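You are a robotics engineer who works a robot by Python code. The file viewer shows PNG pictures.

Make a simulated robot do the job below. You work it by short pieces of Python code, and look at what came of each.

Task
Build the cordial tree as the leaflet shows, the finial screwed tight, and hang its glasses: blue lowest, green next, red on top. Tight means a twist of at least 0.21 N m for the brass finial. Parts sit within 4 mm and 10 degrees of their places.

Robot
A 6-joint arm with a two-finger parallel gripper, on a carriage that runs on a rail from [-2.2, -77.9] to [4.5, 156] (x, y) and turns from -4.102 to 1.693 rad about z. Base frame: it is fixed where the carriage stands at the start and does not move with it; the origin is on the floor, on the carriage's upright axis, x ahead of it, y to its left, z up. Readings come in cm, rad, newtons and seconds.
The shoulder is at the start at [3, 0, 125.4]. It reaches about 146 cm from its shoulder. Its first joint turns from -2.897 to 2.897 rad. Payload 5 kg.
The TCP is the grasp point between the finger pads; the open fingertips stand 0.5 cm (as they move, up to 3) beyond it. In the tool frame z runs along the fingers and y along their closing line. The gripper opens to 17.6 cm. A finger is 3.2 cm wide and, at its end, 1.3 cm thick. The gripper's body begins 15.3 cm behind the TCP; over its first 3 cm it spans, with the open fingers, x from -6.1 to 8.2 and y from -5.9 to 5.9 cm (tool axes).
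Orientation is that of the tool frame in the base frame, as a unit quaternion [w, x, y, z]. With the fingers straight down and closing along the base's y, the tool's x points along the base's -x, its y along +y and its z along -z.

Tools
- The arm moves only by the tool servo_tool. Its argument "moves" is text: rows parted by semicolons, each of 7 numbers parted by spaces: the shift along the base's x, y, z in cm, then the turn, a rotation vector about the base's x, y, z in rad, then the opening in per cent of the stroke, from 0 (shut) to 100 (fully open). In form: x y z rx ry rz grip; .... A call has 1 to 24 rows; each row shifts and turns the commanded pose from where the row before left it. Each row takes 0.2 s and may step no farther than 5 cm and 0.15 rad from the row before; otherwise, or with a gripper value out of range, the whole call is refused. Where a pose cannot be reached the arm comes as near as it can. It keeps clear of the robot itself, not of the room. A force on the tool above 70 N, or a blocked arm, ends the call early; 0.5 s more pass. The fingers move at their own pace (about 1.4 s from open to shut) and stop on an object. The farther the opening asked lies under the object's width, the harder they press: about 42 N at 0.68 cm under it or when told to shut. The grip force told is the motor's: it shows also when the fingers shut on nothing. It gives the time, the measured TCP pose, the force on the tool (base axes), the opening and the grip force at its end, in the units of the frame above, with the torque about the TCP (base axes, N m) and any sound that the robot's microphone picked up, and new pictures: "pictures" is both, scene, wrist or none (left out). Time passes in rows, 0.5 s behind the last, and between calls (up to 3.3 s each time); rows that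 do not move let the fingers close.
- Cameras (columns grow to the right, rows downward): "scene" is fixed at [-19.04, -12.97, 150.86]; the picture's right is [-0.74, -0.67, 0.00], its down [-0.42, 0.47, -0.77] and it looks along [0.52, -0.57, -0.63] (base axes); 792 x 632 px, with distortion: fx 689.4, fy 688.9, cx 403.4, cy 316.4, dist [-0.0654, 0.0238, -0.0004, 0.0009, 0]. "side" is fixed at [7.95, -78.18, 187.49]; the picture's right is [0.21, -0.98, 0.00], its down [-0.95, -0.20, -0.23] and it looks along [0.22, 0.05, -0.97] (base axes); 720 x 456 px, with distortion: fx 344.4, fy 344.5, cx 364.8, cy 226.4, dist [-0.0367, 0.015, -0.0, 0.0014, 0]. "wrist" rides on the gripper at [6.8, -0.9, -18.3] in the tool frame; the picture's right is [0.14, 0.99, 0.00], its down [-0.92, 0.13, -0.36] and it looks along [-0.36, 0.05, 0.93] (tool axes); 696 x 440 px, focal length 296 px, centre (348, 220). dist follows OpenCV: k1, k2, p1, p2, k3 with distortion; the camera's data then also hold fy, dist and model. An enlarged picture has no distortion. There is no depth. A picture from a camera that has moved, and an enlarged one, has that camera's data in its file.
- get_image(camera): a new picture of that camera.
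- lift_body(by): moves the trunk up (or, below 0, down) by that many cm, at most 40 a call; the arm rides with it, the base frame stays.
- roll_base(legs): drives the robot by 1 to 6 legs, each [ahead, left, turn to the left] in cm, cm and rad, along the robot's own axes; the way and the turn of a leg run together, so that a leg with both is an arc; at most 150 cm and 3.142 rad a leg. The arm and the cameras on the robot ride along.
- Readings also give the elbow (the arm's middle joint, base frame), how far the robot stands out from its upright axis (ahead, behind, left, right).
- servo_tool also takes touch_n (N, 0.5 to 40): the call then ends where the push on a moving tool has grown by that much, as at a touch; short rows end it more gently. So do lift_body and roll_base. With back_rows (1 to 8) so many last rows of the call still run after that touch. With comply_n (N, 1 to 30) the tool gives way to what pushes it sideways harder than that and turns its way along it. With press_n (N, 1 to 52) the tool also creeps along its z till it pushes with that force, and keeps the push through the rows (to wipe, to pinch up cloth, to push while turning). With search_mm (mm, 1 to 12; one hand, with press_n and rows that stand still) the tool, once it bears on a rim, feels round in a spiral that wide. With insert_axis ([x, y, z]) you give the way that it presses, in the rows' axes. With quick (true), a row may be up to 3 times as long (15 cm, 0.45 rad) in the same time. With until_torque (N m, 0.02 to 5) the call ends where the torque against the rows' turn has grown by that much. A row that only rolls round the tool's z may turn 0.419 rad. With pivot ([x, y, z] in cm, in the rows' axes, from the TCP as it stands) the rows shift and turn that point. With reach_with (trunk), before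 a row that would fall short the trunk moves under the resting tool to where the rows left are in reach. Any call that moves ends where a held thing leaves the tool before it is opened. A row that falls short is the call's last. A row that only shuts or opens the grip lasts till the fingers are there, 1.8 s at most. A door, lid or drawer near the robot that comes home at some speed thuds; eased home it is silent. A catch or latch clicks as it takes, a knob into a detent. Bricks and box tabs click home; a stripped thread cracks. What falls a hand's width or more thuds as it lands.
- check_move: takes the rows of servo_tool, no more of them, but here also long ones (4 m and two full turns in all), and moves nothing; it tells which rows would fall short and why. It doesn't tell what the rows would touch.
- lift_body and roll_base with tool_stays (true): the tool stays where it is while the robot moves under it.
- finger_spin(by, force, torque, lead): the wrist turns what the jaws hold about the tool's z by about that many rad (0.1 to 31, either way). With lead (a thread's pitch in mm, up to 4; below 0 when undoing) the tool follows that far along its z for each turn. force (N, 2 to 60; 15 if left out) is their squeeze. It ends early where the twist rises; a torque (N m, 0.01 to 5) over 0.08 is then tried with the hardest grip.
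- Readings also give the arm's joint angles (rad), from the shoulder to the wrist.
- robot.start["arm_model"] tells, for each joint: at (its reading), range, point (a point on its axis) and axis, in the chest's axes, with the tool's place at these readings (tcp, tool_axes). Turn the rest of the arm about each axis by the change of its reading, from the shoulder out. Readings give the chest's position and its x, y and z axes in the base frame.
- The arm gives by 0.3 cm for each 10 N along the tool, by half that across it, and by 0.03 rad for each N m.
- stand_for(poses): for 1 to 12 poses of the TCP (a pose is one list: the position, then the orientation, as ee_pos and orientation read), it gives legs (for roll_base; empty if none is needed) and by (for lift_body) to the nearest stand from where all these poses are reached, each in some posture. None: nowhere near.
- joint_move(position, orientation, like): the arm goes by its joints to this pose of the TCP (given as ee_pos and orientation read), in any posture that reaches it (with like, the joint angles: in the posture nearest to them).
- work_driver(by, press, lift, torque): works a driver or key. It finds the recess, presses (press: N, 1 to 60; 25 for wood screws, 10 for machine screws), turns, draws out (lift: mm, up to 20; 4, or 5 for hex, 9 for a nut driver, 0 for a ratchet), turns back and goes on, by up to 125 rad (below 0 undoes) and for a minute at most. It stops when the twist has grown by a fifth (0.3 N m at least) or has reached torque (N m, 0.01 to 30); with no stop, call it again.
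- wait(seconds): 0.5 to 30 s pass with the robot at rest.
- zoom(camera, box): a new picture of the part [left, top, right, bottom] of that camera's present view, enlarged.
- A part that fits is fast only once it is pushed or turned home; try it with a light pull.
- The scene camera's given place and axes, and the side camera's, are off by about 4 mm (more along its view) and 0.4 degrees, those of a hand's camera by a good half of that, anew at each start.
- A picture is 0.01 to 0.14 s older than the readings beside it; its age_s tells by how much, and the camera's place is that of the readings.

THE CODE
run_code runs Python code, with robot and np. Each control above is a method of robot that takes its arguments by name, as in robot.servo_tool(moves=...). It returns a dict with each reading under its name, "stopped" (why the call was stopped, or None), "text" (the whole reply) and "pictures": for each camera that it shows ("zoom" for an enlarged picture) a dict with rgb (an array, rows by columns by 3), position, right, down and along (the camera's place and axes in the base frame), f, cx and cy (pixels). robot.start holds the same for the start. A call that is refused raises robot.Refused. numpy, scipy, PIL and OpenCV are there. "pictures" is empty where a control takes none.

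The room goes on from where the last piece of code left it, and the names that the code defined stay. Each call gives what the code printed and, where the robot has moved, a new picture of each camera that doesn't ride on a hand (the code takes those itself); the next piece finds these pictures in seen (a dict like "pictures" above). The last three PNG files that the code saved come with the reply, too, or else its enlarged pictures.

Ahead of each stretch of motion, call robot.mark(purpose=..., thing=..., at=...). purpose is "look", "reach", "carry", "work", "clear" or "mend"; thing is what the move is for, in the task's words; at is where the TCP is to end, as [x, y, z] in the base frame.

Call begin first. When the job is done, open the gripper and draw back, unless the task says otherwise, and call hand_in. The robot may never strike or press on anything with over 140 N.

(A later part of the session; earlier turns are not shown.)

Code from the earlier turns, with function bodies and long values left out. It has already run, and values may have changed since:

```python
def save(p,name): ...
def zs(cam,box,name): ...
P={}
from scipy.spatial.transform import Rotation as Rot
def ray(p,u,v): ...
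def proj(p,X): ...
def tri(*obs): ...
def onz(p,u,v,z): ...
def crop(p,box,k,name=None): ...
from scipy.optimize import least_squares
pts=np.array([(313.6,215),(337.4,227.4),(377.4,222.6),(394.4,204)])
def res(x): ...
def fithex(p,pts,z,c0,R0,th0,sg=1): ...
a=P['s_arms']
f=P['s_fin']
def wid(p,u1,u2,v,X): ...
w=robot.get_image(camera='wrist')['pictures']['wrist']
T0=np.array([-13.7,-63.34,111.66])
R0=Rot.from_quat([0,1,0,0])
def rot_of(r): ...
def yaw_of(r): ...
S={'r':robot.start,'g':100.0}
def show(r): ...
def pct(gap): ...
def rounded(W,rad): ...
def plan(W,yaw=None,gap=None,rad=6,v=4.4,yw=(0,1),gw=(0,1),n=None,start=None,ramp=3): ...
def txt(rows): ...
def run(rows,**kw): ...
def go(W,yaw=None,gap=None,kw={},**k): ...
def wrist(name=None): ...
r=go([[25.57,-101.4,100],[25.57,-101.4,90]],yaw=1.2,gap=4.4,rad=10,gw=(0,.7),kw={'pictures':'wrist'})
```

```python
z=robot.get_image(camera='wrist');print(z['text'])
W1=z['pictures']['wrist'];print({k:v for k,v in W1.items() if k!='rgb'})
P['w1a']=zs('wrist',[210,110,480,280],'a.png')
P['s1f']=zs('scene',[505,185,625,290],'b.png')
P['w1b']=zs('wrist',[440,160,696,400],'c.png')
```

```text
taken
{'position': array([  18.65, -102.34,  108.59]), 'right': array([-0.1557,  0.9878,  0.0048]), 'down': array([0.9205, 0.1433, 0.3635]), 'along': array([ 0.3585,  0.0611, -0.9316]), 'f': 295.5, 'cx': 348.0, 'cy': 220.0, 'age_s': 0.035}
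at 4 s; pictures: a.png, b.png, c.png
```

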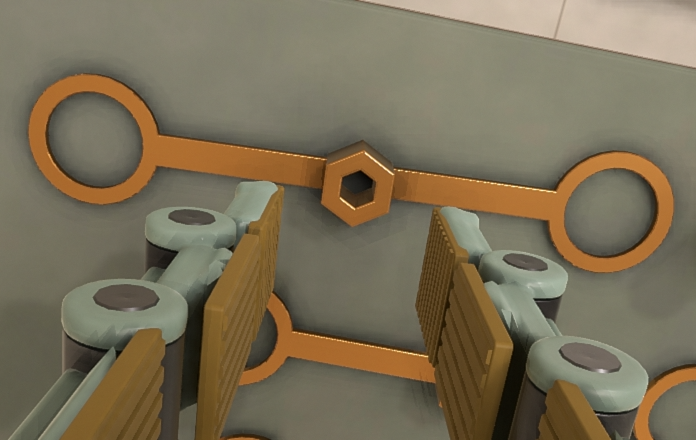

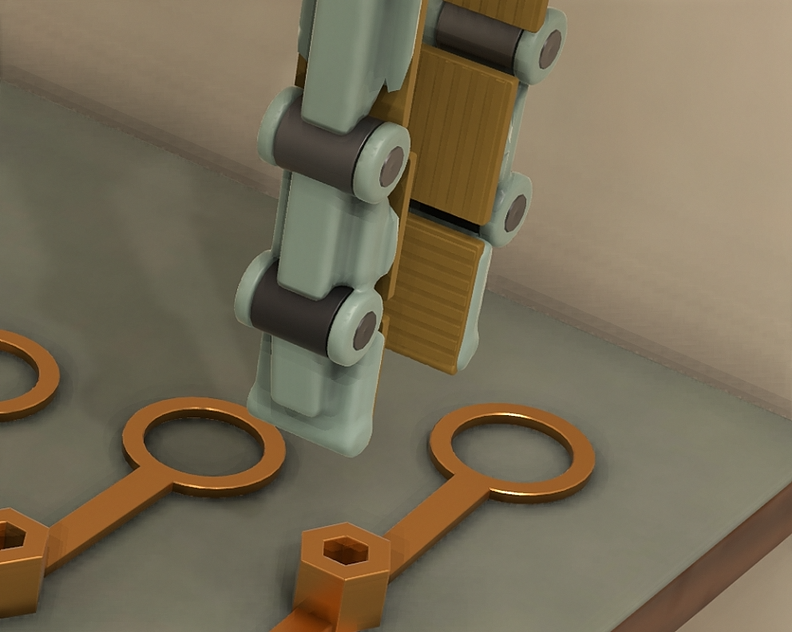

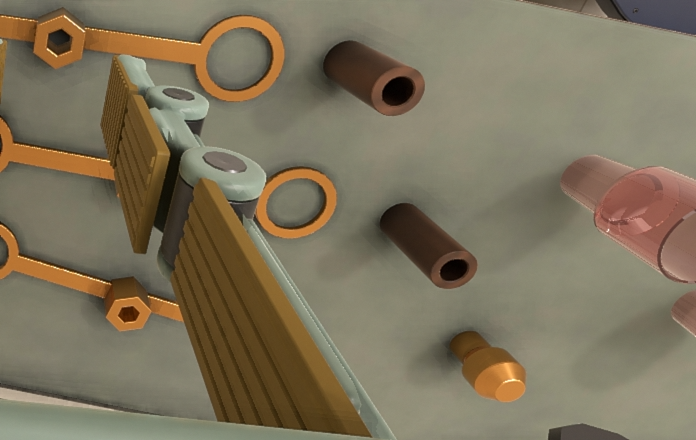

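```python
print([k for k in z])
w0=robot.start['pictures']['wrist']
def camM(p): return np.stack([p['right'],p['down'],p['along']],1)
Rct=R0.inv().as_matrix()@camM(w0); tct=R0.inv().apply(np.array(w0['position'])-np.array(robot.start['ee_pos']))
print(tct)
def pose_from(p):
    R=Rot.from_matrix(camM(p)@Rct.T);t=np.array(p['position'])-R.apply(tct);return t,R
def now():
    t,R=pose_from(robot.get_image(camera='wrist')['pictures']['wrist']);q=R.as_quat()
    r=dict(S['r']);r['ee_pos']=t.round(3).tolist();r['orientation']=[q[3],*q[:3]];S['r']=r
    print('now',t.round(2),'yaw %.2f'%yaw_of(r),R.apply([0,0,1]).round(4));return t,R
t1,R1=now()
a=P['w1a'];b=P['w1b']
print('hub3',onz(a,357,188,81.64).round(2),'r3b',onz(a,93,139,80).round(2),'r3a',onz(a,611,212,80).round(2))
print('sp2',onz(b,398,90,84.66).round(2),'sp1',onz(b,454,269,84.66).round(2),'fin',onz(b,510,390,83.62).round(2),'hub1',onz(b,128,313,81.64).round(2),'r2a',onz(b,296,203,80).round(2))
for n,w_,s_ in [('hub3',(a,357,188),(P['s_arms'],603,321)),('r3b',(a,93,139),(P['s_arms'],701,262)),('sp2',(b,398,90),(P['s_arms'],434,433)),('fin',(b,510,390),(P['s_fin'],208,127))]:
    print(n,tri(w_,s_))
# finger tip corner of the far (-y) finger
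X,e=tri((a,280,186),(P['s1f'],457,374));print(X,e,R1.inv().apply(X-t1))
for (u,v),yy in (((280,186),-2.175),((436,208),2.175)):
    o,d=ray(a,u,v);o=R1.inv().apply(o-t1);d=R1.inv().apply(d);print((o+d*(1.5-o[0])/d[0]).round(2))
P['w1c']=zs('wrist',[290,155,406,228],'a.png')
```

```text
['stopped', 'text', 'taken', 'pictures']
[  6.8   -0.88 -18.42]
now [  25.46 -101.25   90.18] yaw 1.00 [ 0.0014  0.0048 -1.    ]
hub3 [  25.31 -101.11   81.64] r3b [  25.39 -111.09   80.  ] r3a [ 25.14 -91.12  80.  ]
sp2 [ 24.41 -85.17  84.66] sp1 [ 33.65 -78.3   84.66] fin [ 42.43 -69.95  83.62] hub1 [ 41.82 -94.12  81.64] r2a [ 33.43 -85.2   80.  ]
hub3 (array([  25.33, -101.1 ,   81.9 ]), [0.08, 0.08])
r3b (array([  25.42, -110.97,   80.3 ]), [0.1, 0.1])
sp2 (array([ 24.44, -85.24,  84.79]), [0.06, 0.06])
fin (array([ 42.53, -69.92,  83.67]), [0.11, 0.11])
[  24.2  -103.56   87.23] [0.01, 0.01] [ 1.30446219 -2.29816415  2.9418439 ]
[ 1.5  -2.24  2.13]
[1.5  2.12 2.04]
at 4 s; pictures: a.png
```

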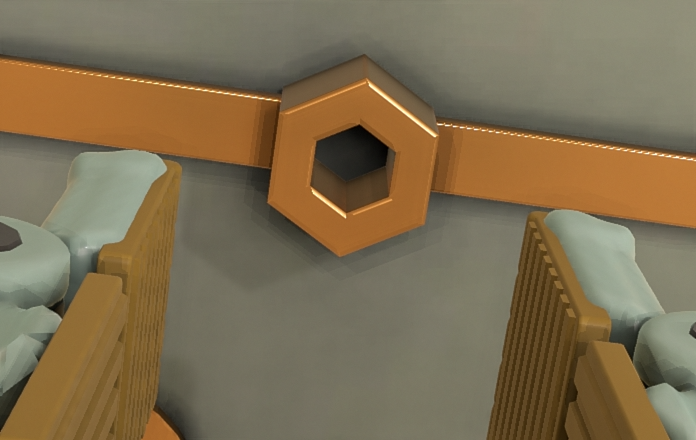

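```python
r=go([[25.35,-101.12,83.75]],yaw=0.9,gap=3.9,v=2.0,ramp=2)
t2,R2=now()
P['w2']=zs('wrist',[290,175,406,248],'a.png')
P['s2']=zs('scene',[515,240,595,305],'b.png')
```

```text
5 rows
pos [25.58, -101.19, 83.58] yaw 1.03 z-axis [ 0.002 -0.002 -1.   ] F [-0.4, 0.2, 0.0] T [-0.03, 0.02, -0.01] gap 3.95 0.1 stopped None t 5.4
now [  25.63 -101.29   83.58] yaw 0.99 [ 0.0038 -0.0034 -1.    ]
at 5 s; pictures: scene, side, a.png, b.png
```

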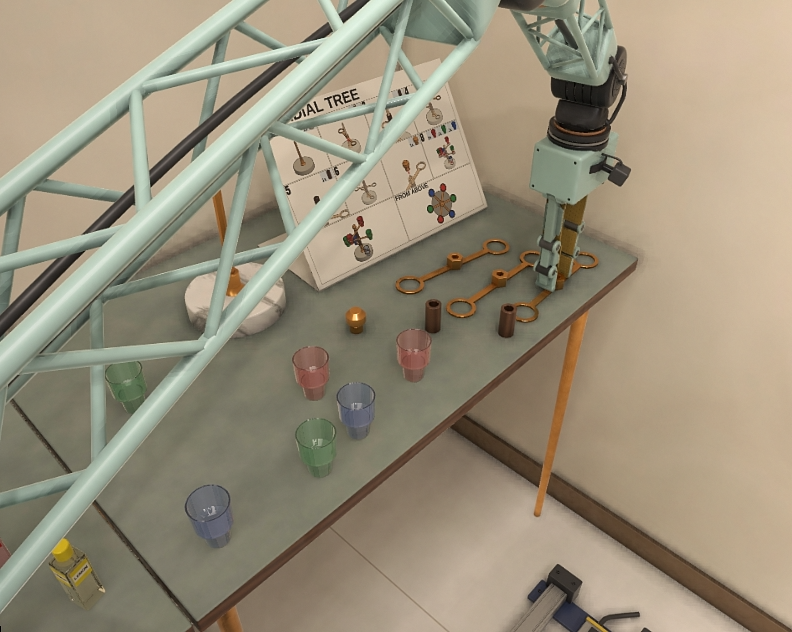

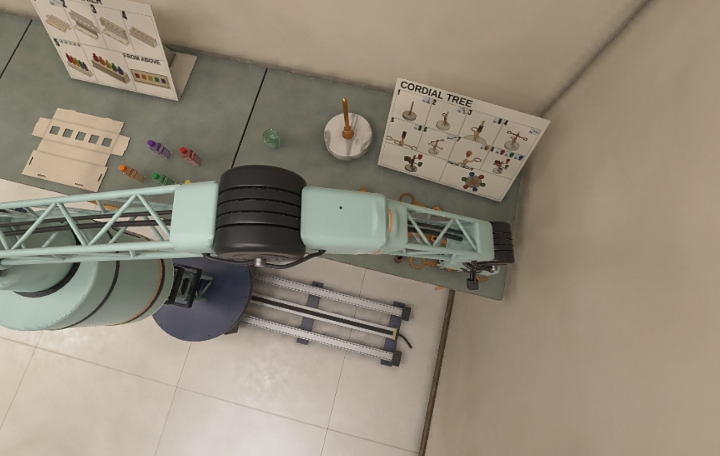

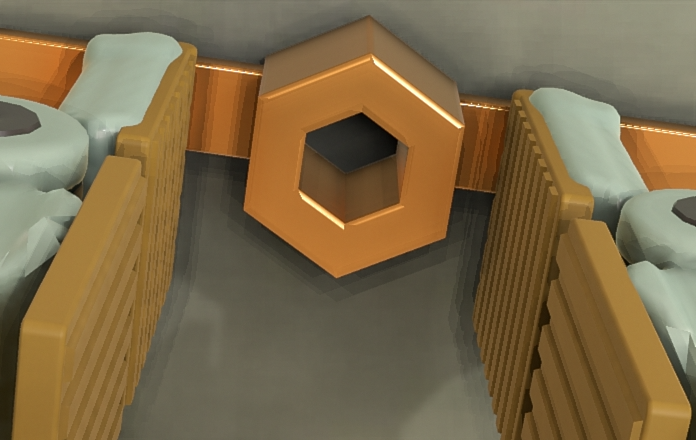

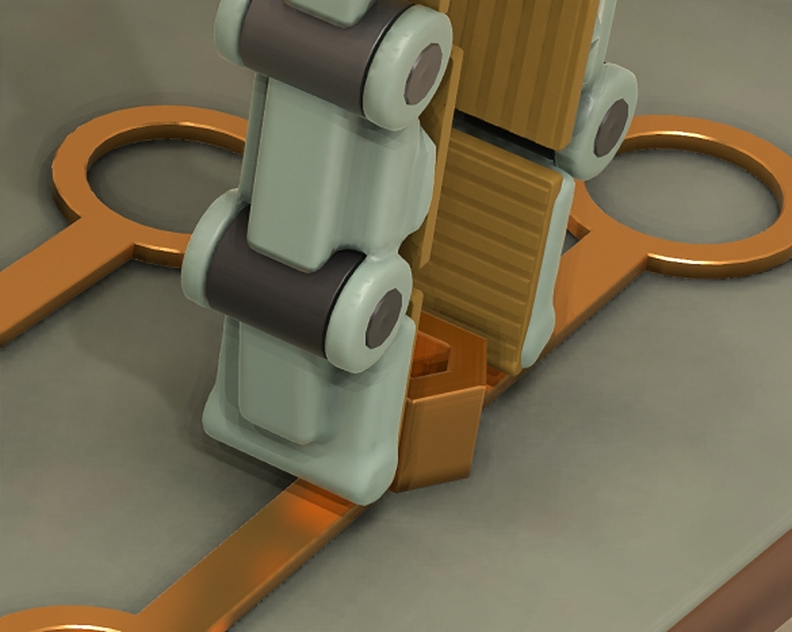

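```python
def hexV(x,y,z,R,th,n=6,sg=1): return np.array([[x+R*np.cos(th+sg*k*np.pi/3),y+R*np.sin(th+sg*k*np.pi/3),z] for k in range(n)])
o1=np.array([(366,79),(283,114),(268,204),(342,257),(426,223),(437,137)],float)
o2=np.array([(372,54),(261,97),(244,209),(336,277),(448,236),(463,127)],float)
def res(x): V=hexV(*x);return np.r_[(proj(P['w1c'],V)-o1).ravel(),(proj(P['w2'],V)-o2).ravel()]
q=least_squares(res,[25.3,-101.1,81.8,1.44,np.pi]);print(q.x.round(3),np.degrees(q.x[4]),q.fun.round(1))
for p,o in ((P['w1c'],o1),(P['w2'],o2)):
    q=least_squares(lambda x:(proj(p,hexV(x[0],x[1],x[2],1.443,x[3]))-o).ravel(),[25.3,-101.1,81.8,np.pi]);print(q.x.round(3),np.degrees(q.x[3]),np.abs(q.fun).max())
print(R2.inv().apply(q.x[:3]-t2))
X,e=tri((P['w2'],192,46),(P['s2'],517,376));print(X,e,R2.inv().apply(X-t2))
X,e=tri((P['w2'],372,54),(P['s2'],484,386));print('vertex',X,e,R2.inv().apply(X-t2))
X,e=tri((P['w2'],370,15),(P['s2'],469,477));print('vertex bottom',X,e,R2.inv().apply(X-t2))
```

```text
[  25.481 -101.119   81.162    1.452    3.156] 180.81040413326917 [-4.   0.1 -7.3 -0.4 -3.8 -1.2 -6.1 -0.4 -6.   1.1 -2.6 -1.2  3.2  0.5
  3.   0.9  5.5  0.6  5.4 -0.3  1.   0.7  5.3 -0.8]
[  25.466 -101.042   81.192    3.162] 181.15617115100392 2.182678106180674
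[  25.42  -101.176   81.364    3.152] 180.59189427176514 2.7782523957912986
[0.22073067 0.11995925 2.21810056]
[  24.44 -103.35   80.65] [0.03, 0.03] [ 1.241196   -2.03384649  2.93532103]
vertex [  23.93 -101.19   81.83] [0.07, 0.07] [1.70937871 0.13054279 1.74606749]
vertex bottom [  23.92 -101.2    79.84] [0.06, 0.06] [1.72708955 0.12757939 3.73603673]
at 5 s; pictures: none, as the robot has not moved
```

```python
S['cmd']=np.array([25.46,-101.27,83.57]);S['yaw']=1.1
def plan(W,yaw=None,gap=None,rad=6,v=4.4,yw=(0,1),gw=(0,1),n=None,ramp=3):
    p0=S['cmd'];y0=S['yaw']
    C=rounded([p0]+list(W),rad);s=np.r_[0,np.cumsum(np.linalg.norm(np.diff(C,axis=0),axis=1))];L=s[-1]
    dy=0 if yaw is None else np.radians(yaw-y0)
    g0=S['g'];g1=g0 if gap is None else pct(gap)
    N=n or 1
    while True:
        wv=np.array([min(1,(k+1)/(ramp+.5),(N-k)/(ramp+.5)) for k in range(N)]);u=np.r_[0,np.cumsum(wv)]/wv.sum()
        fy=np.clip((u-yw[0])/(yw[1]-yw[0]),0,1)
        if L*np.diff(u).max()<=v and abs(dy)*np.diff(fy).max()<=0.14: break
        N+=1
    X=np.stack([np.interp(u*L,s,C[:,k]) for k in range(3)],1)
    fg=np.clip((u-gw[0])/(gw[1]-gw[0]),0,1)
    return [[*(X[k+1]-X[k]),0,0,dy*(fy[k+1]-fy[k]),g0+(g1-g0)*fg[k+1]] for k in range(N)]
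def run(rows,**kw):
    for i in range(0,len(rows),24):
        ch=np.round(np.array(rows[i:i+24],float),4)
        r=robot.servo_tool(moves=txt(ch),**kw);S['r']=r;S['g']=ch[-1][6]
        S['cmd']=S['cmd']+ch[:,:3].sum(0);S['yaw']+=np.degrees(ch[:,5].sum())
        if r['stopped']:
            S['cmd']=np.array(r['ee_pos'],float);S['yaw']=yaw_of(r);break
    show(r);print('  cmd',S['cmd'].round(2),round(S['yaw'],2))
    extra=[l for l in r['text'].split('\n') if l.split(':')[0] not in ('clock','ee_pos','orientation','force','ft_torque','finger_gap','finger_force','joint angles','elbow','trunk travel left (down, up)','robot x, y, heading','stands out','chest position','chest axes',"joints allow a turn about the tool's z of")]
    if extra: print('  ',extra)
    return r
def grip(gap,**kw): return run([[0,0,0,0,0,0,pct(gap)]],**kw)
r=run([[-0.15,0.1,0,0,0,-0.004,pct(3.2)],[0,0,0,0,0,0,pct(1.6)],[0,0,0,0,0,0,pct(1.6)]])
t3,R3=now()
P['w3']=zs('wrist',[290,175,406,248],'a.png')
P['s3']=zs('scene',[515,240,595,305],'b.png')
P['w3w']=zs('wrist',[160,110,540,350],'c.png')
```

```text
pos [25.44, -101.11, 83.45] yaw 1.15 z-axis [-0.002 -0.004 -1.   ] F [0.2, 0.0, -0.9] T [-0.02, 0.06, 0.05] gap 2.49 35.5 stopped None t 6.3
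  cmd [  25.31 -101.17   83.57] 0.87
   ['mean force: [-0.22, -0.17, 0.03]']
now [  25.53 -101.08   83.51] yaw 1.06 [-0.001  -0.0054 -1.    ]
at 6 s; pictures: scene, side, a.png, b.png, c.png
```

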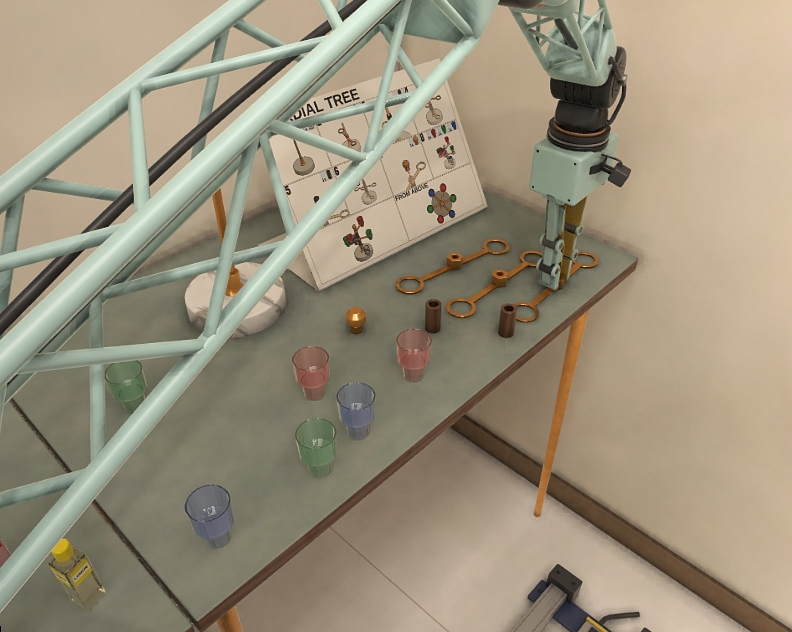

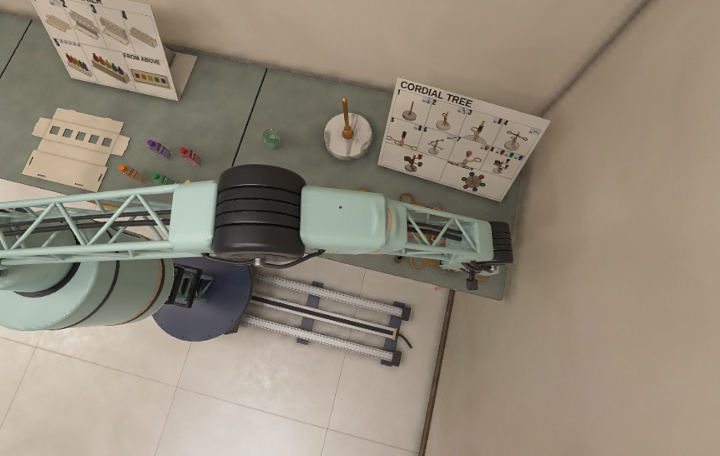

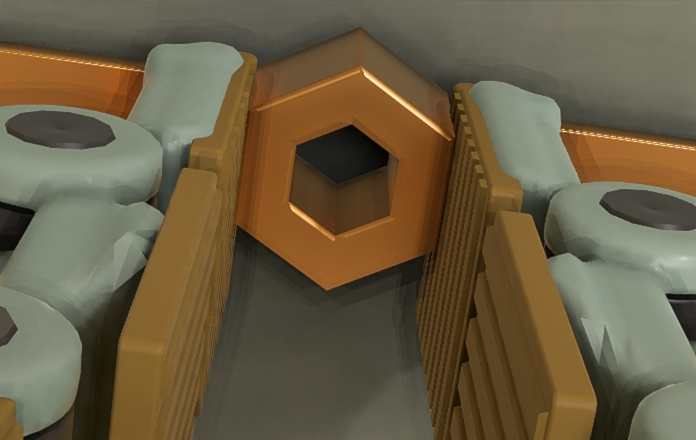

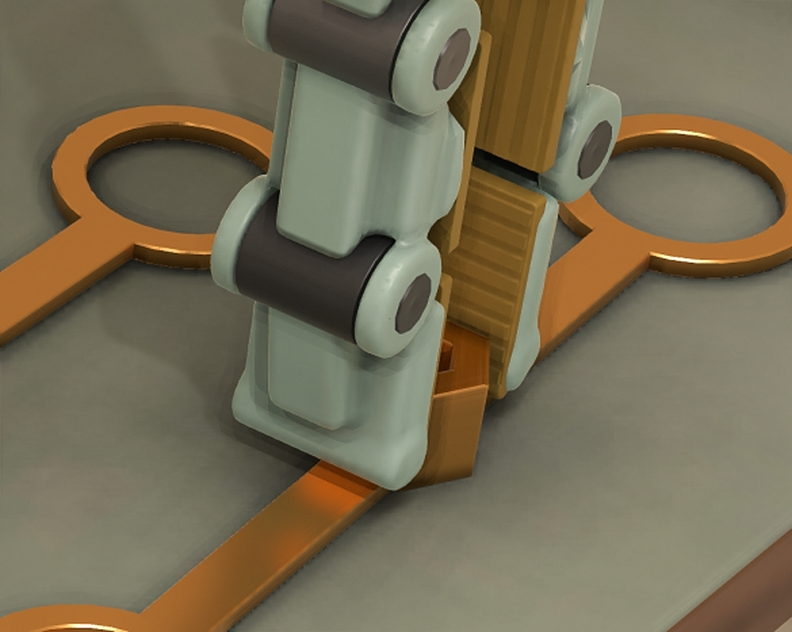

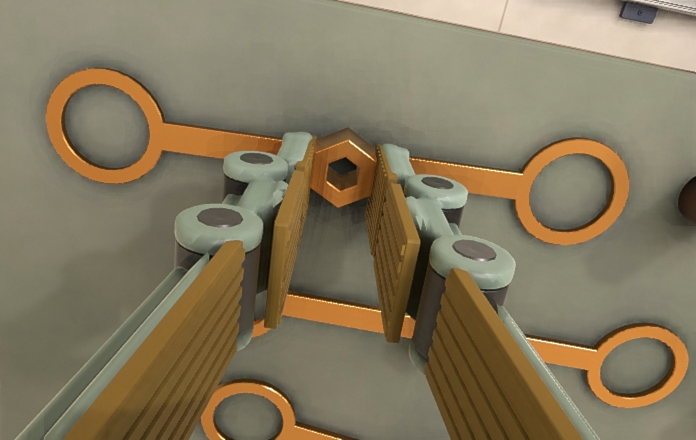

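```python
robot.mark(purpose='carry',thing='first arm (for the blue glasses)',at=[61.68,-60.69,90.4])
r=go([[25.31,-101.17,97],[44,-67,111],[61.68,-60.69,111]],yaw=59.2,rad=[7,12],yw=(.14,.92))
t4,R4=now()
P['w4']=zs('wrist',[160,60,540,300],'a.png')
P['s4']=zs('scene',[120,95,300,240],'b.png')
P['d4']=zs('side',[280,55,410,150],'c.png')
```

```text
19 rows
pos [26.3, -99.32, 96.3] yaw 4.58 z-axis [ 0.0067 -0.0177 -0.9998] F [0.9, 1.5, 3.4] T [-0.35, 0.12, 0.02] gap 1.57 0.1 stopped stopped in row 6: the held thing left the tool; the commanded pose is now the measured one t 7.9
  cmd [ 26.3  -99.32  96.3 ] 4.58
   ['stopped in row 6: the held thing left the tool; the commanded pose is now the measured one']
now [ 26.43 -99.22  96.31] yaw 4.46 [ 0.0063 -0.0174 -0.9998]
at 8 s; pictures: scene, side, a.png, b.png, c.png
```

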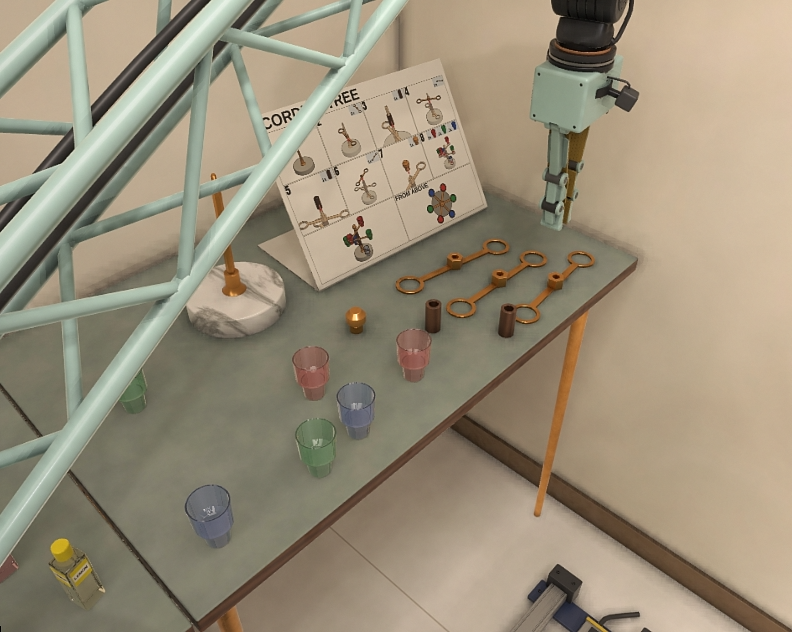

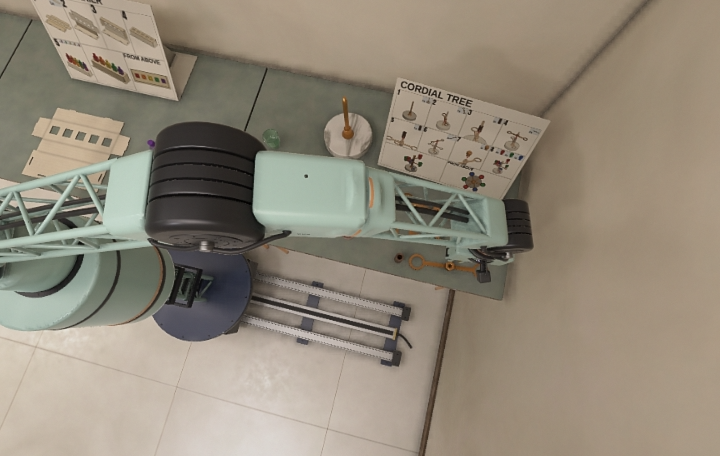

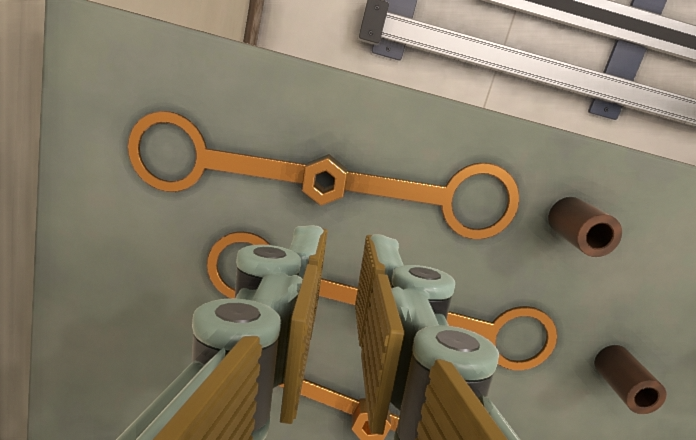

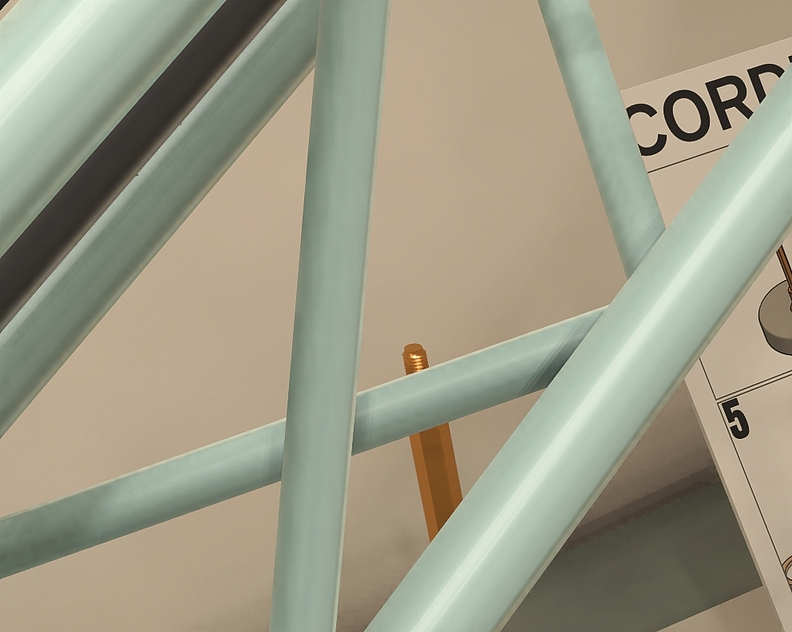

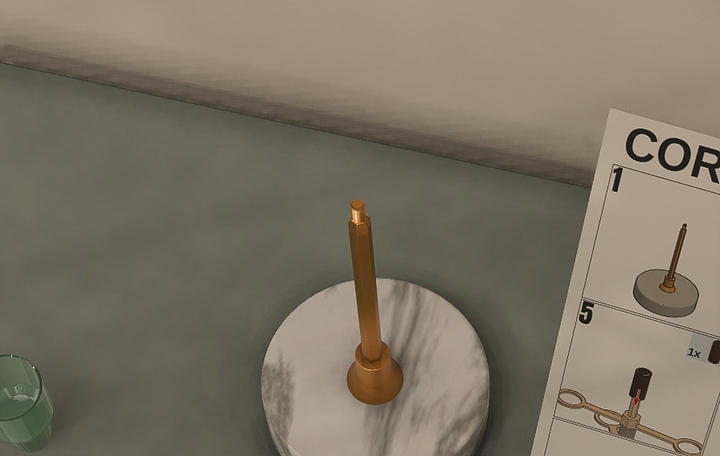

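```python
print(S['r']['text'])
P['s4a']=zs('scene',[490,235,610,345],'a.png')
P['s4f']=zs('scene',[510,165,600,237],'b.png')
P['w4h']=zs('wrist',[280,130,396,203],'c.png')
a=P['w4']
ra=onz(a,481,201,80.25);rb=onz(a,166,151,80.25);print(ra.round(2),rb.round(2),np.linalg.norm(ra-rb),np.degrees(np.arctan2(*(ra-rb)[[1,0]])),onz(a,324,182,81.85).round(2),'sp2',onz(a,600,235,84.85).round(2))
```

```text
clock: 7.9
ee_pos: [26.3, -99.32, 96.3]
orientation: [0.003, -0.04, 0.999, -0.009]
force: [0.9, 1.5, 3.4]
ft_torque: [-0.35, 0.12, 0.02]
finger_gap: 1.57
finger_force: 0.1
joint angles: [1.34, 1.091, 0.0, 1.059, 0.003, 0.974, -1.421]
elbow: [16.37, -58.04, 151.13]
joints allow a turn about the tool's z of: [4.363, -1.571]
trunk travel left (down, up): [-22.1, 12.9]
robot x, y, heading: [0.28, 0.0, 0.006]
stands out: [32.4, 24.7, 179.3, 105.1]
chest position: [-0.05, 0.13, 125.34]
chest axes: [[1.0, 0.0001, 0.0001], [-0.0001, 1.0, -0.0019], [-0.0001, 0.0019, 1.0]]
stopped in row 6: the held thing left the tool; the commanded pose is now the measured one
[ 24.77 -90.87  80.25] [  26.04 -110.91   80.25] 20.07970120799708 93.63811487313937 [  25.49 -100.87   81.85] sp2 [ 24.46 -85.03  84.85]
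at 8 s; pictures: a.png, b.png, c.png
```

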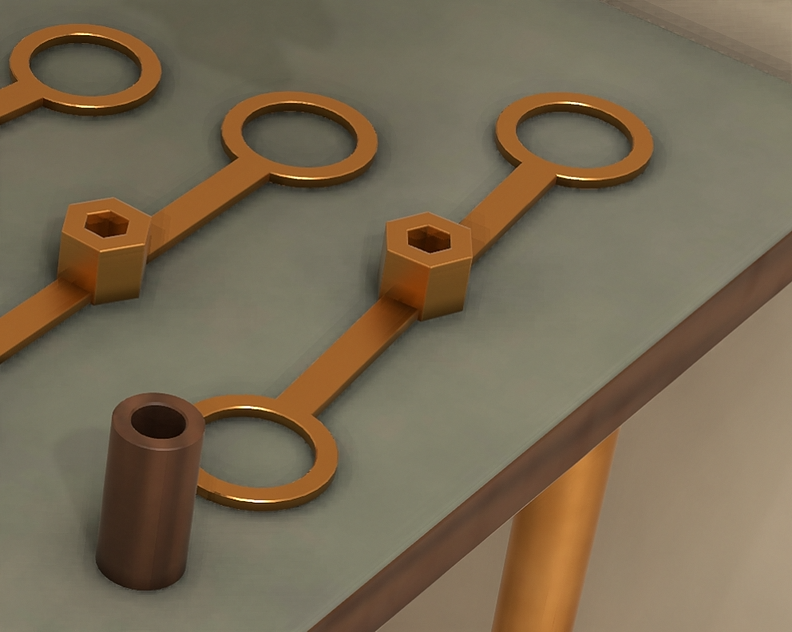

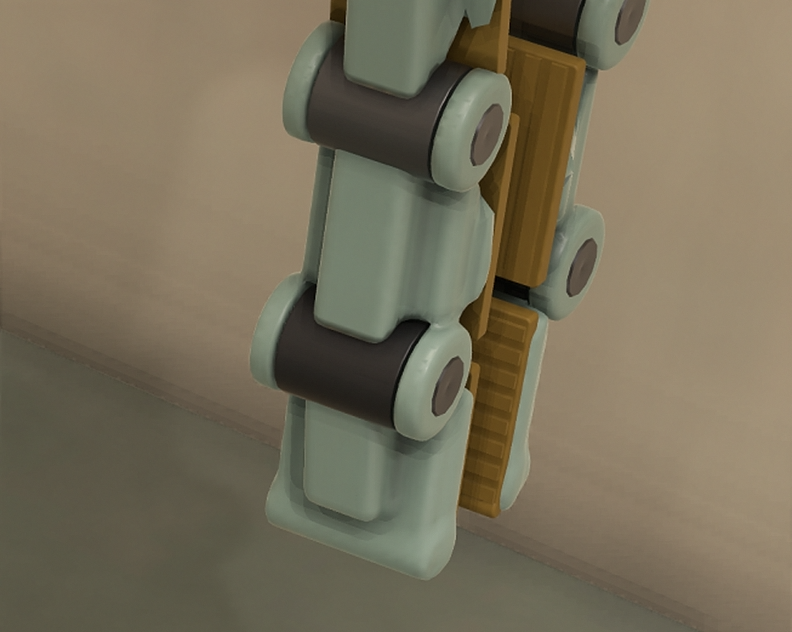

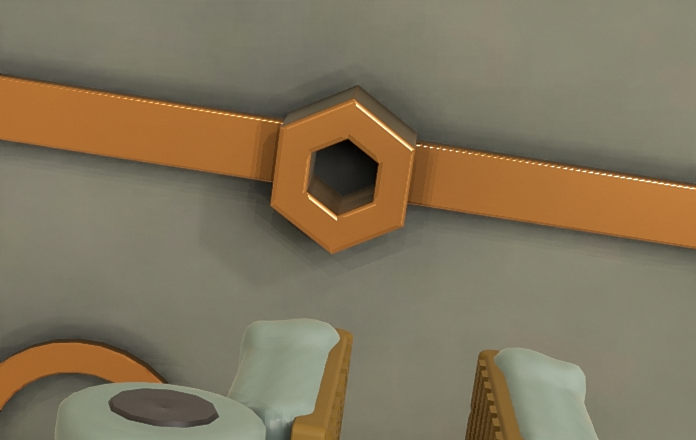

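```python
dsp=onz(P['s4a'],428,239,81.66)-onz(P['s_arms'],603,321,81.66);print('moved',dsp.round(2))
ra=onz(P['s4a'],256,447,80.04);rb=onz(P['s4a'],574,134,80.04);print(np.degrees(np.arctan2(*(ra-rb)[[1,0]])))
hub=np.array([25.30,-101.13])+dsp[:2];print(hub)
robot.mark(purpose='mend',thing='first arm (slipped out on the lift)',at=[hub[0],hub[1],83.4])
def unlean(rows,r):
    lean=(Rot.from_euler('z',np.radians(yaw_of(r)))*R0*rot_of(r).inv()).as_rotvec()
    rows=np.array(rows,float);k=max(1,len(rows)//2);rows[:k,3:5]+=lean[:2]/k;return rows.tolist()
rows=plan([[hub[0],hub[1],90],[hub[0],hub[1],83.42]],yaw=3.6,gap=4.0,rad=3,v=2.4,gw=(0,.25),yw=(0,.6))
rows=unlean(rows,S['r'])
r=run(rows)
t5,R5=now()
P['w5']=zs('wrist',[290,175,406,248],'a.png')
P['s5']=zs('scene',[515,240,595,305],'b.png')
```

```text
moved [0.11 0.17 0.  ]
94.31871745124319
[  25.40808385 -100.95870223]
pos [25.38, -100.94, 83.35] yaw 3.44 z-axis [-0.0019 -0.0021 -1.    ] F [0.8, 1.2, 7.4] T [0.12, -0.01, 0.05] gap 4.0 0.4 stopped None t 10.0
  cmd [  25.41 -100.96   83.42] 3.61
now [  25.51 -100.97   83.3 ] yaw 3.38 [-0.0027 -0.0015 -1.    ]
at 10 s; pictures: scene, side, a.png, b.png
```

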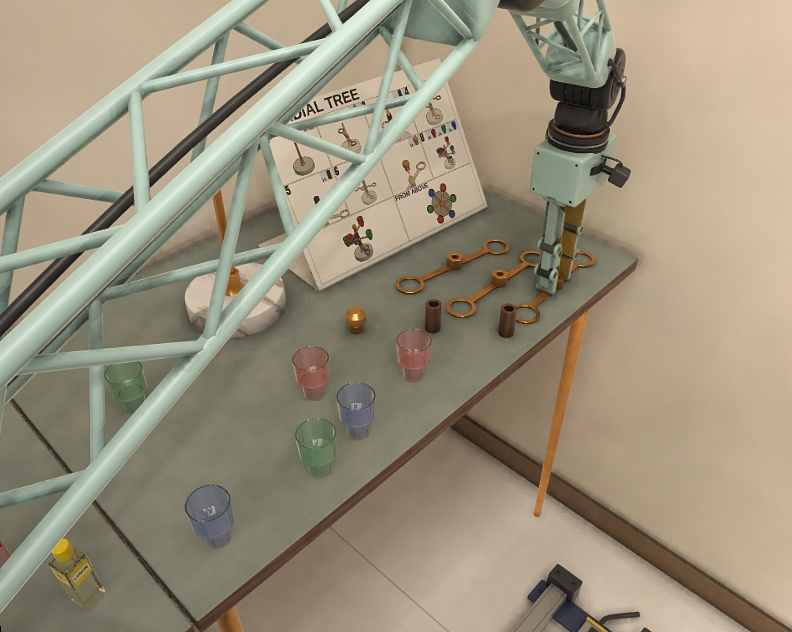

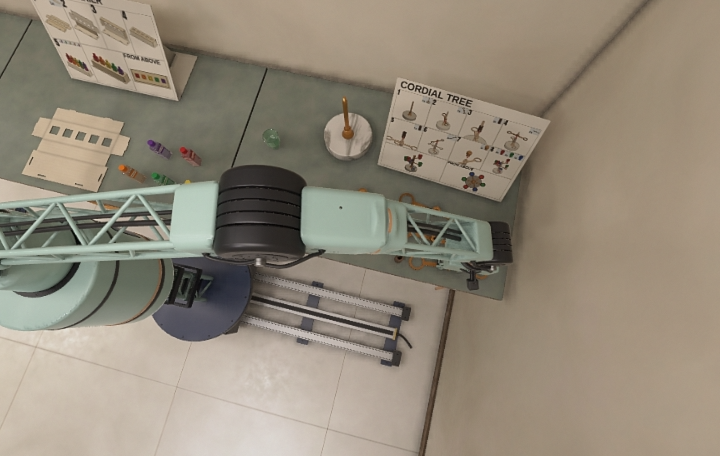

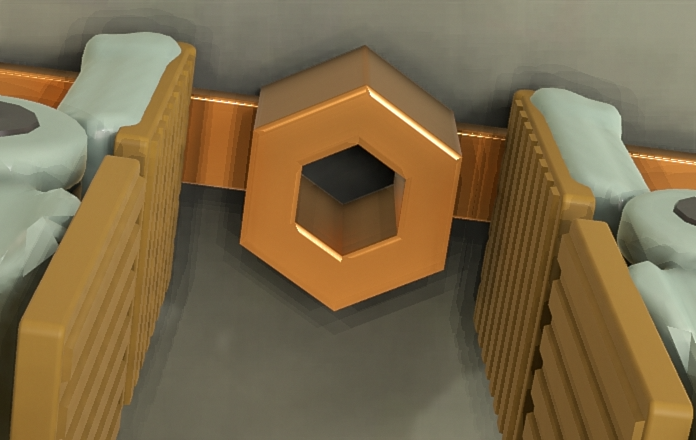

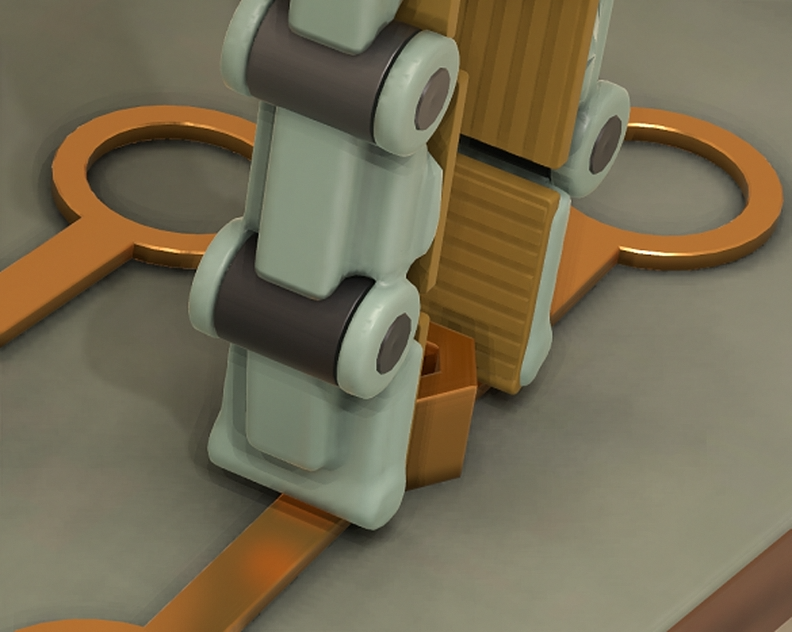

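```python
r=run([[0,0,0.18,0,0,0,pct(3.4)],[0,0,0,0,0,0,0],[0,0,0,0,0,0,0],[0,0,0,0,0,0,0]])
t6,R6=now()
P['w6']=zs('wrist',[290,175,406,248],'a.png')
P['s6']=zs('scene',[515,240,595,305],'b.png')
```

```text
pos [25.36, -100.95, 83.3] yaw 3.44 z-axis [-2.e-03 -1.e-04 -1.e+00] F [-0.6, 1.0, 2.7] T [0.04, 0.0, 0.03] gap 2.46 41.6 stopped None t 11.3
  cmd [  25.41 -100.96   83.6 ] 3.61
   ['mean force: [0.3, 0.43, 2.68]']
now [  25.39 -101.06   83.34] yaw 3.39 [-3.6e-03 -4.0e-04 -1.0e+00]
at 11 s; pictures: scene, side, a.png, b.png
```

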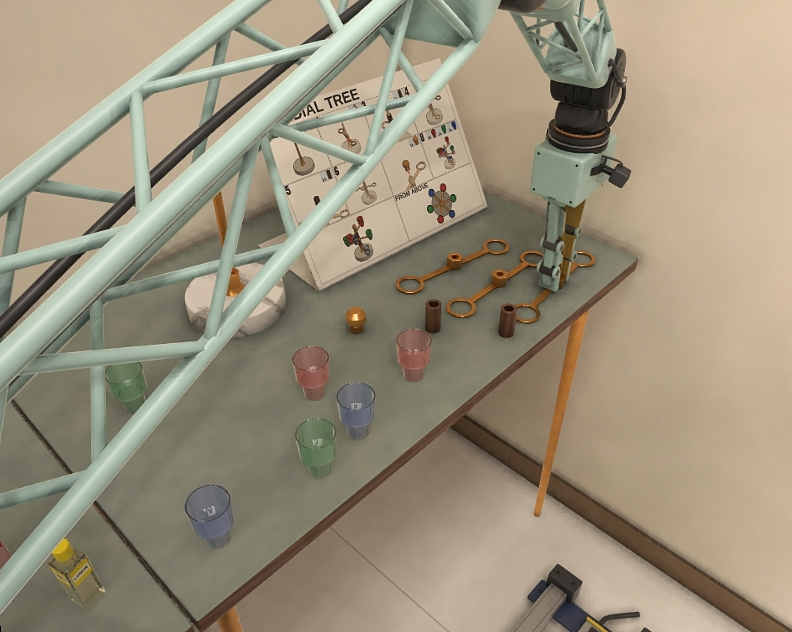

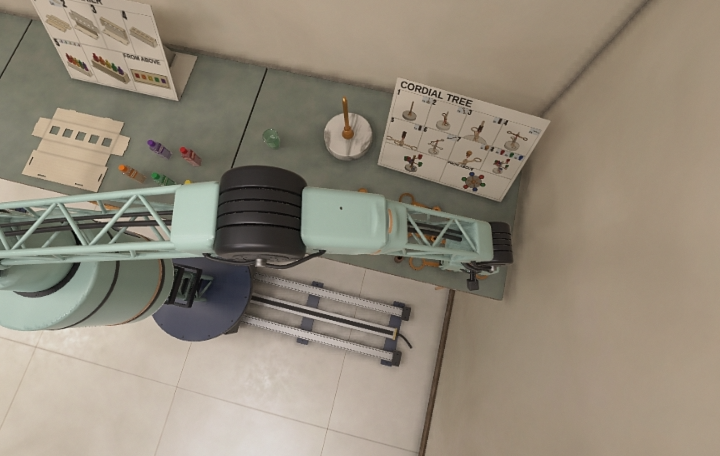

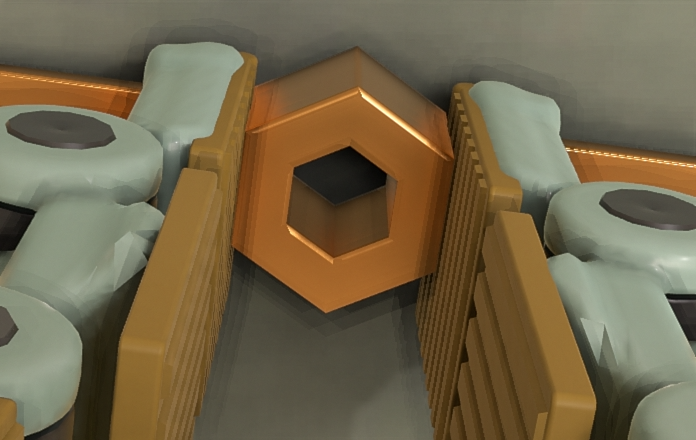

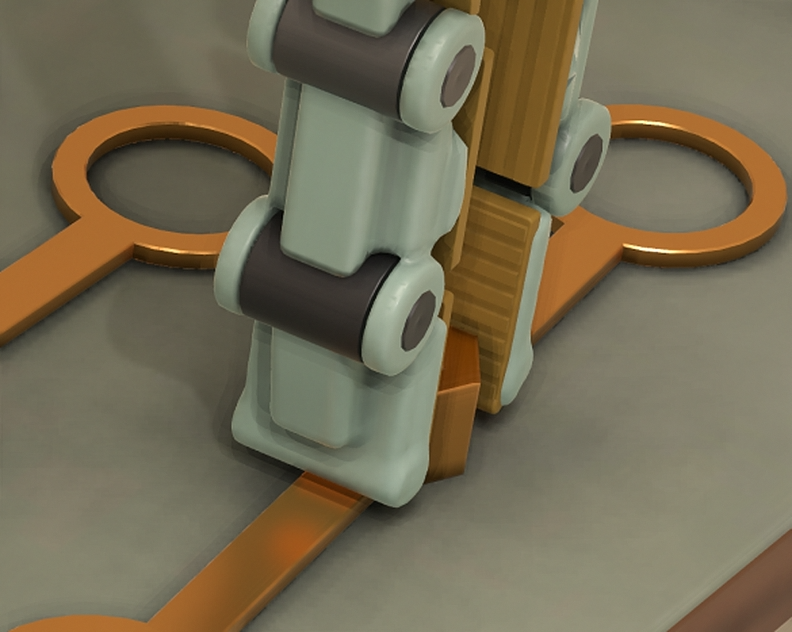

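```python
r=go([S['cmd']+[0,0,2.5]],v=0.9,ramp=1)
t7,R7=now()
P['w7']=zs('wrist',[290,175,406,248],'a.png')
P['s7']=zs('scene',[490,225,620,330],'b.png')
P['w7b']=zs('wrist',[290,175,406,248],'c.png')
```

```text
4 rows
pos [25.37, -101.11, 85.68] yaw 3.44 z-axis [-2.e-03 -1.e-04 -1.e+00] F [0.1, -0.5, -1.5] T [-0.08, -0.01, 0.01] gap 2.46 41.1 stopped None t 12.5
  cmd [  25.41 -100.96   86.1 ] 3.61
now [  25.51 -101.17   85.7 ] yaw 3.37 [-1.6e-03 -6.0e-04 -1.0e+00]
at 12 s; pictures: scene, side, a.png, b.png, c.png
```

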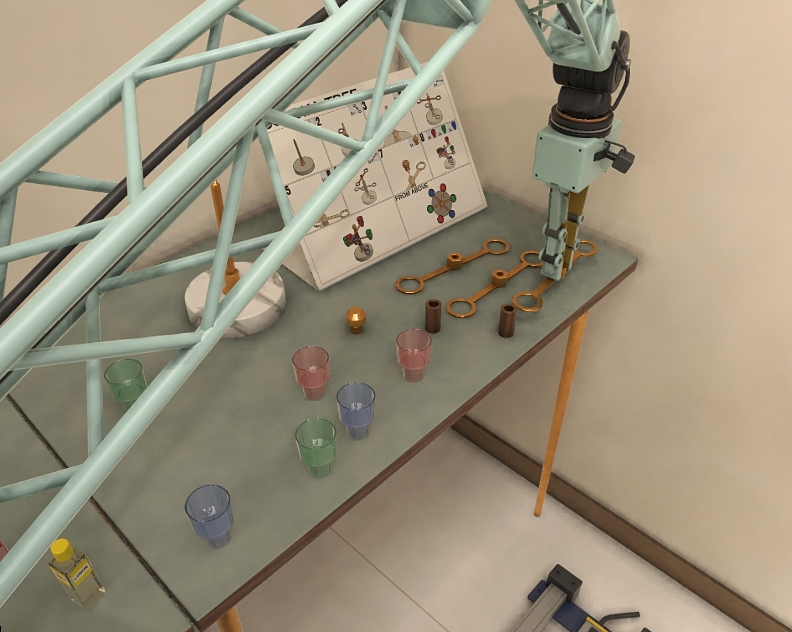

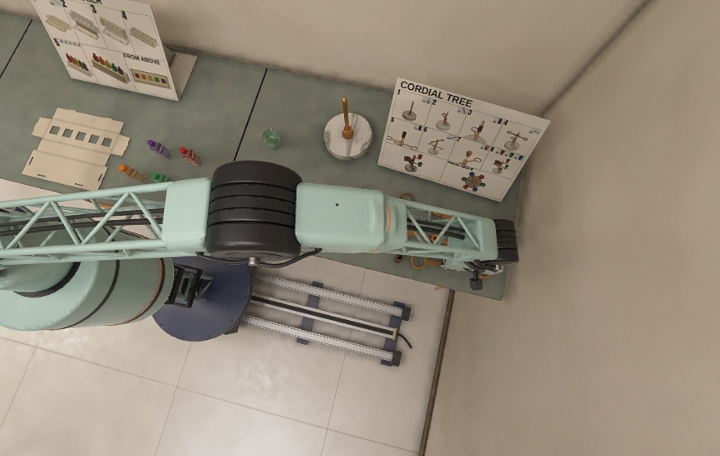

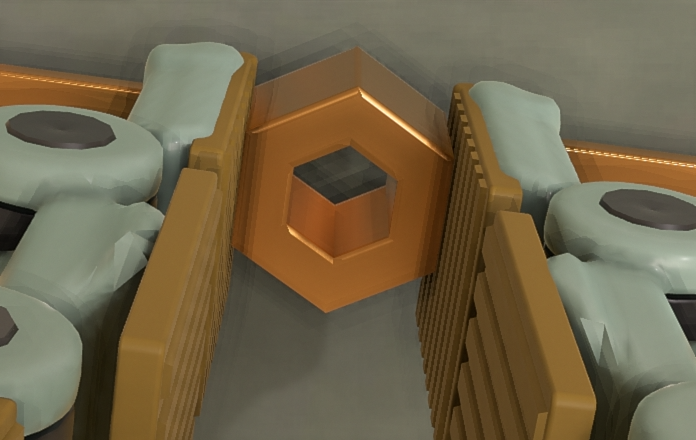

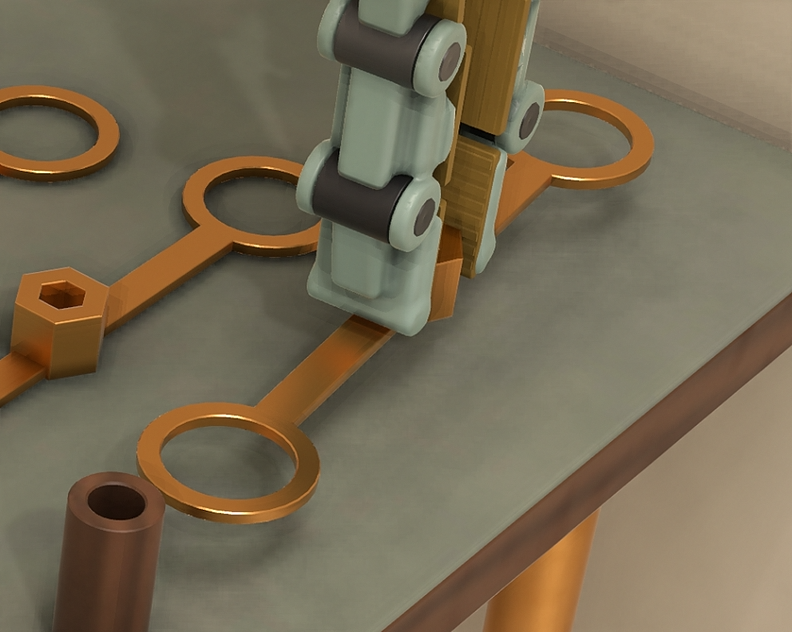

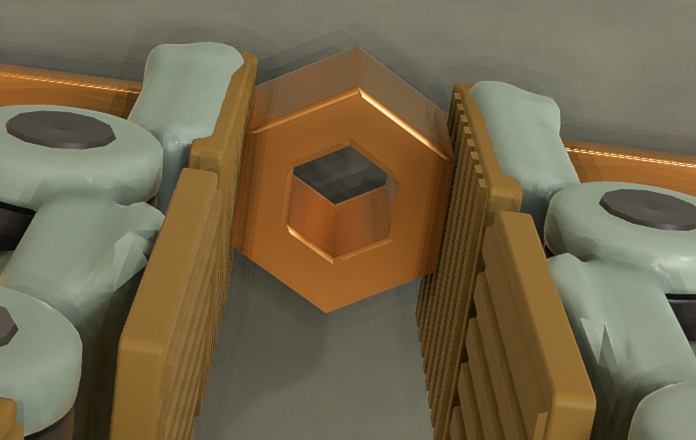

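```python
robot.mark(purpose='carry',thing='first arm (for the blue glasses)',at=[61.6,-60.85,90.2])
c=S['cmd']
r=go([[c[0],c[1],96],[44,-67,110.8],[61.6,-60.85,110.8]],yaw=59.3,rad=[6,12],yw=(.12,.92),v=3.8,ramp=4)
t8,R8=now()
P['w8']=zs('wrist',[160,60,540,300],'a.png')
P['s8']=zs('scene',[120,95,300,240],'b.png')
P['d8']=zs('side',[280,55,410,150],'c.png')
```

```text
22 rows
pos [61.19, -60.85, 110.43] yaw 59.23 z-axis [-0.0017 -0.001  -1.    ] F [0.2, 0.1, -1.7] T [-0.03, -0.02, -0.01] gap 2.46 41.5 stopped None t 17.3
  cmd [ 61.6  -60.85 110.8 ] 59.32
now [ 61.51 -60.84 110.4 ] yaw 59.13 [ 1.8e-03 -9.0e-04 -1.0e+00]
at 17 s; pictures: scene, side, a.png, b.png, c.png
```

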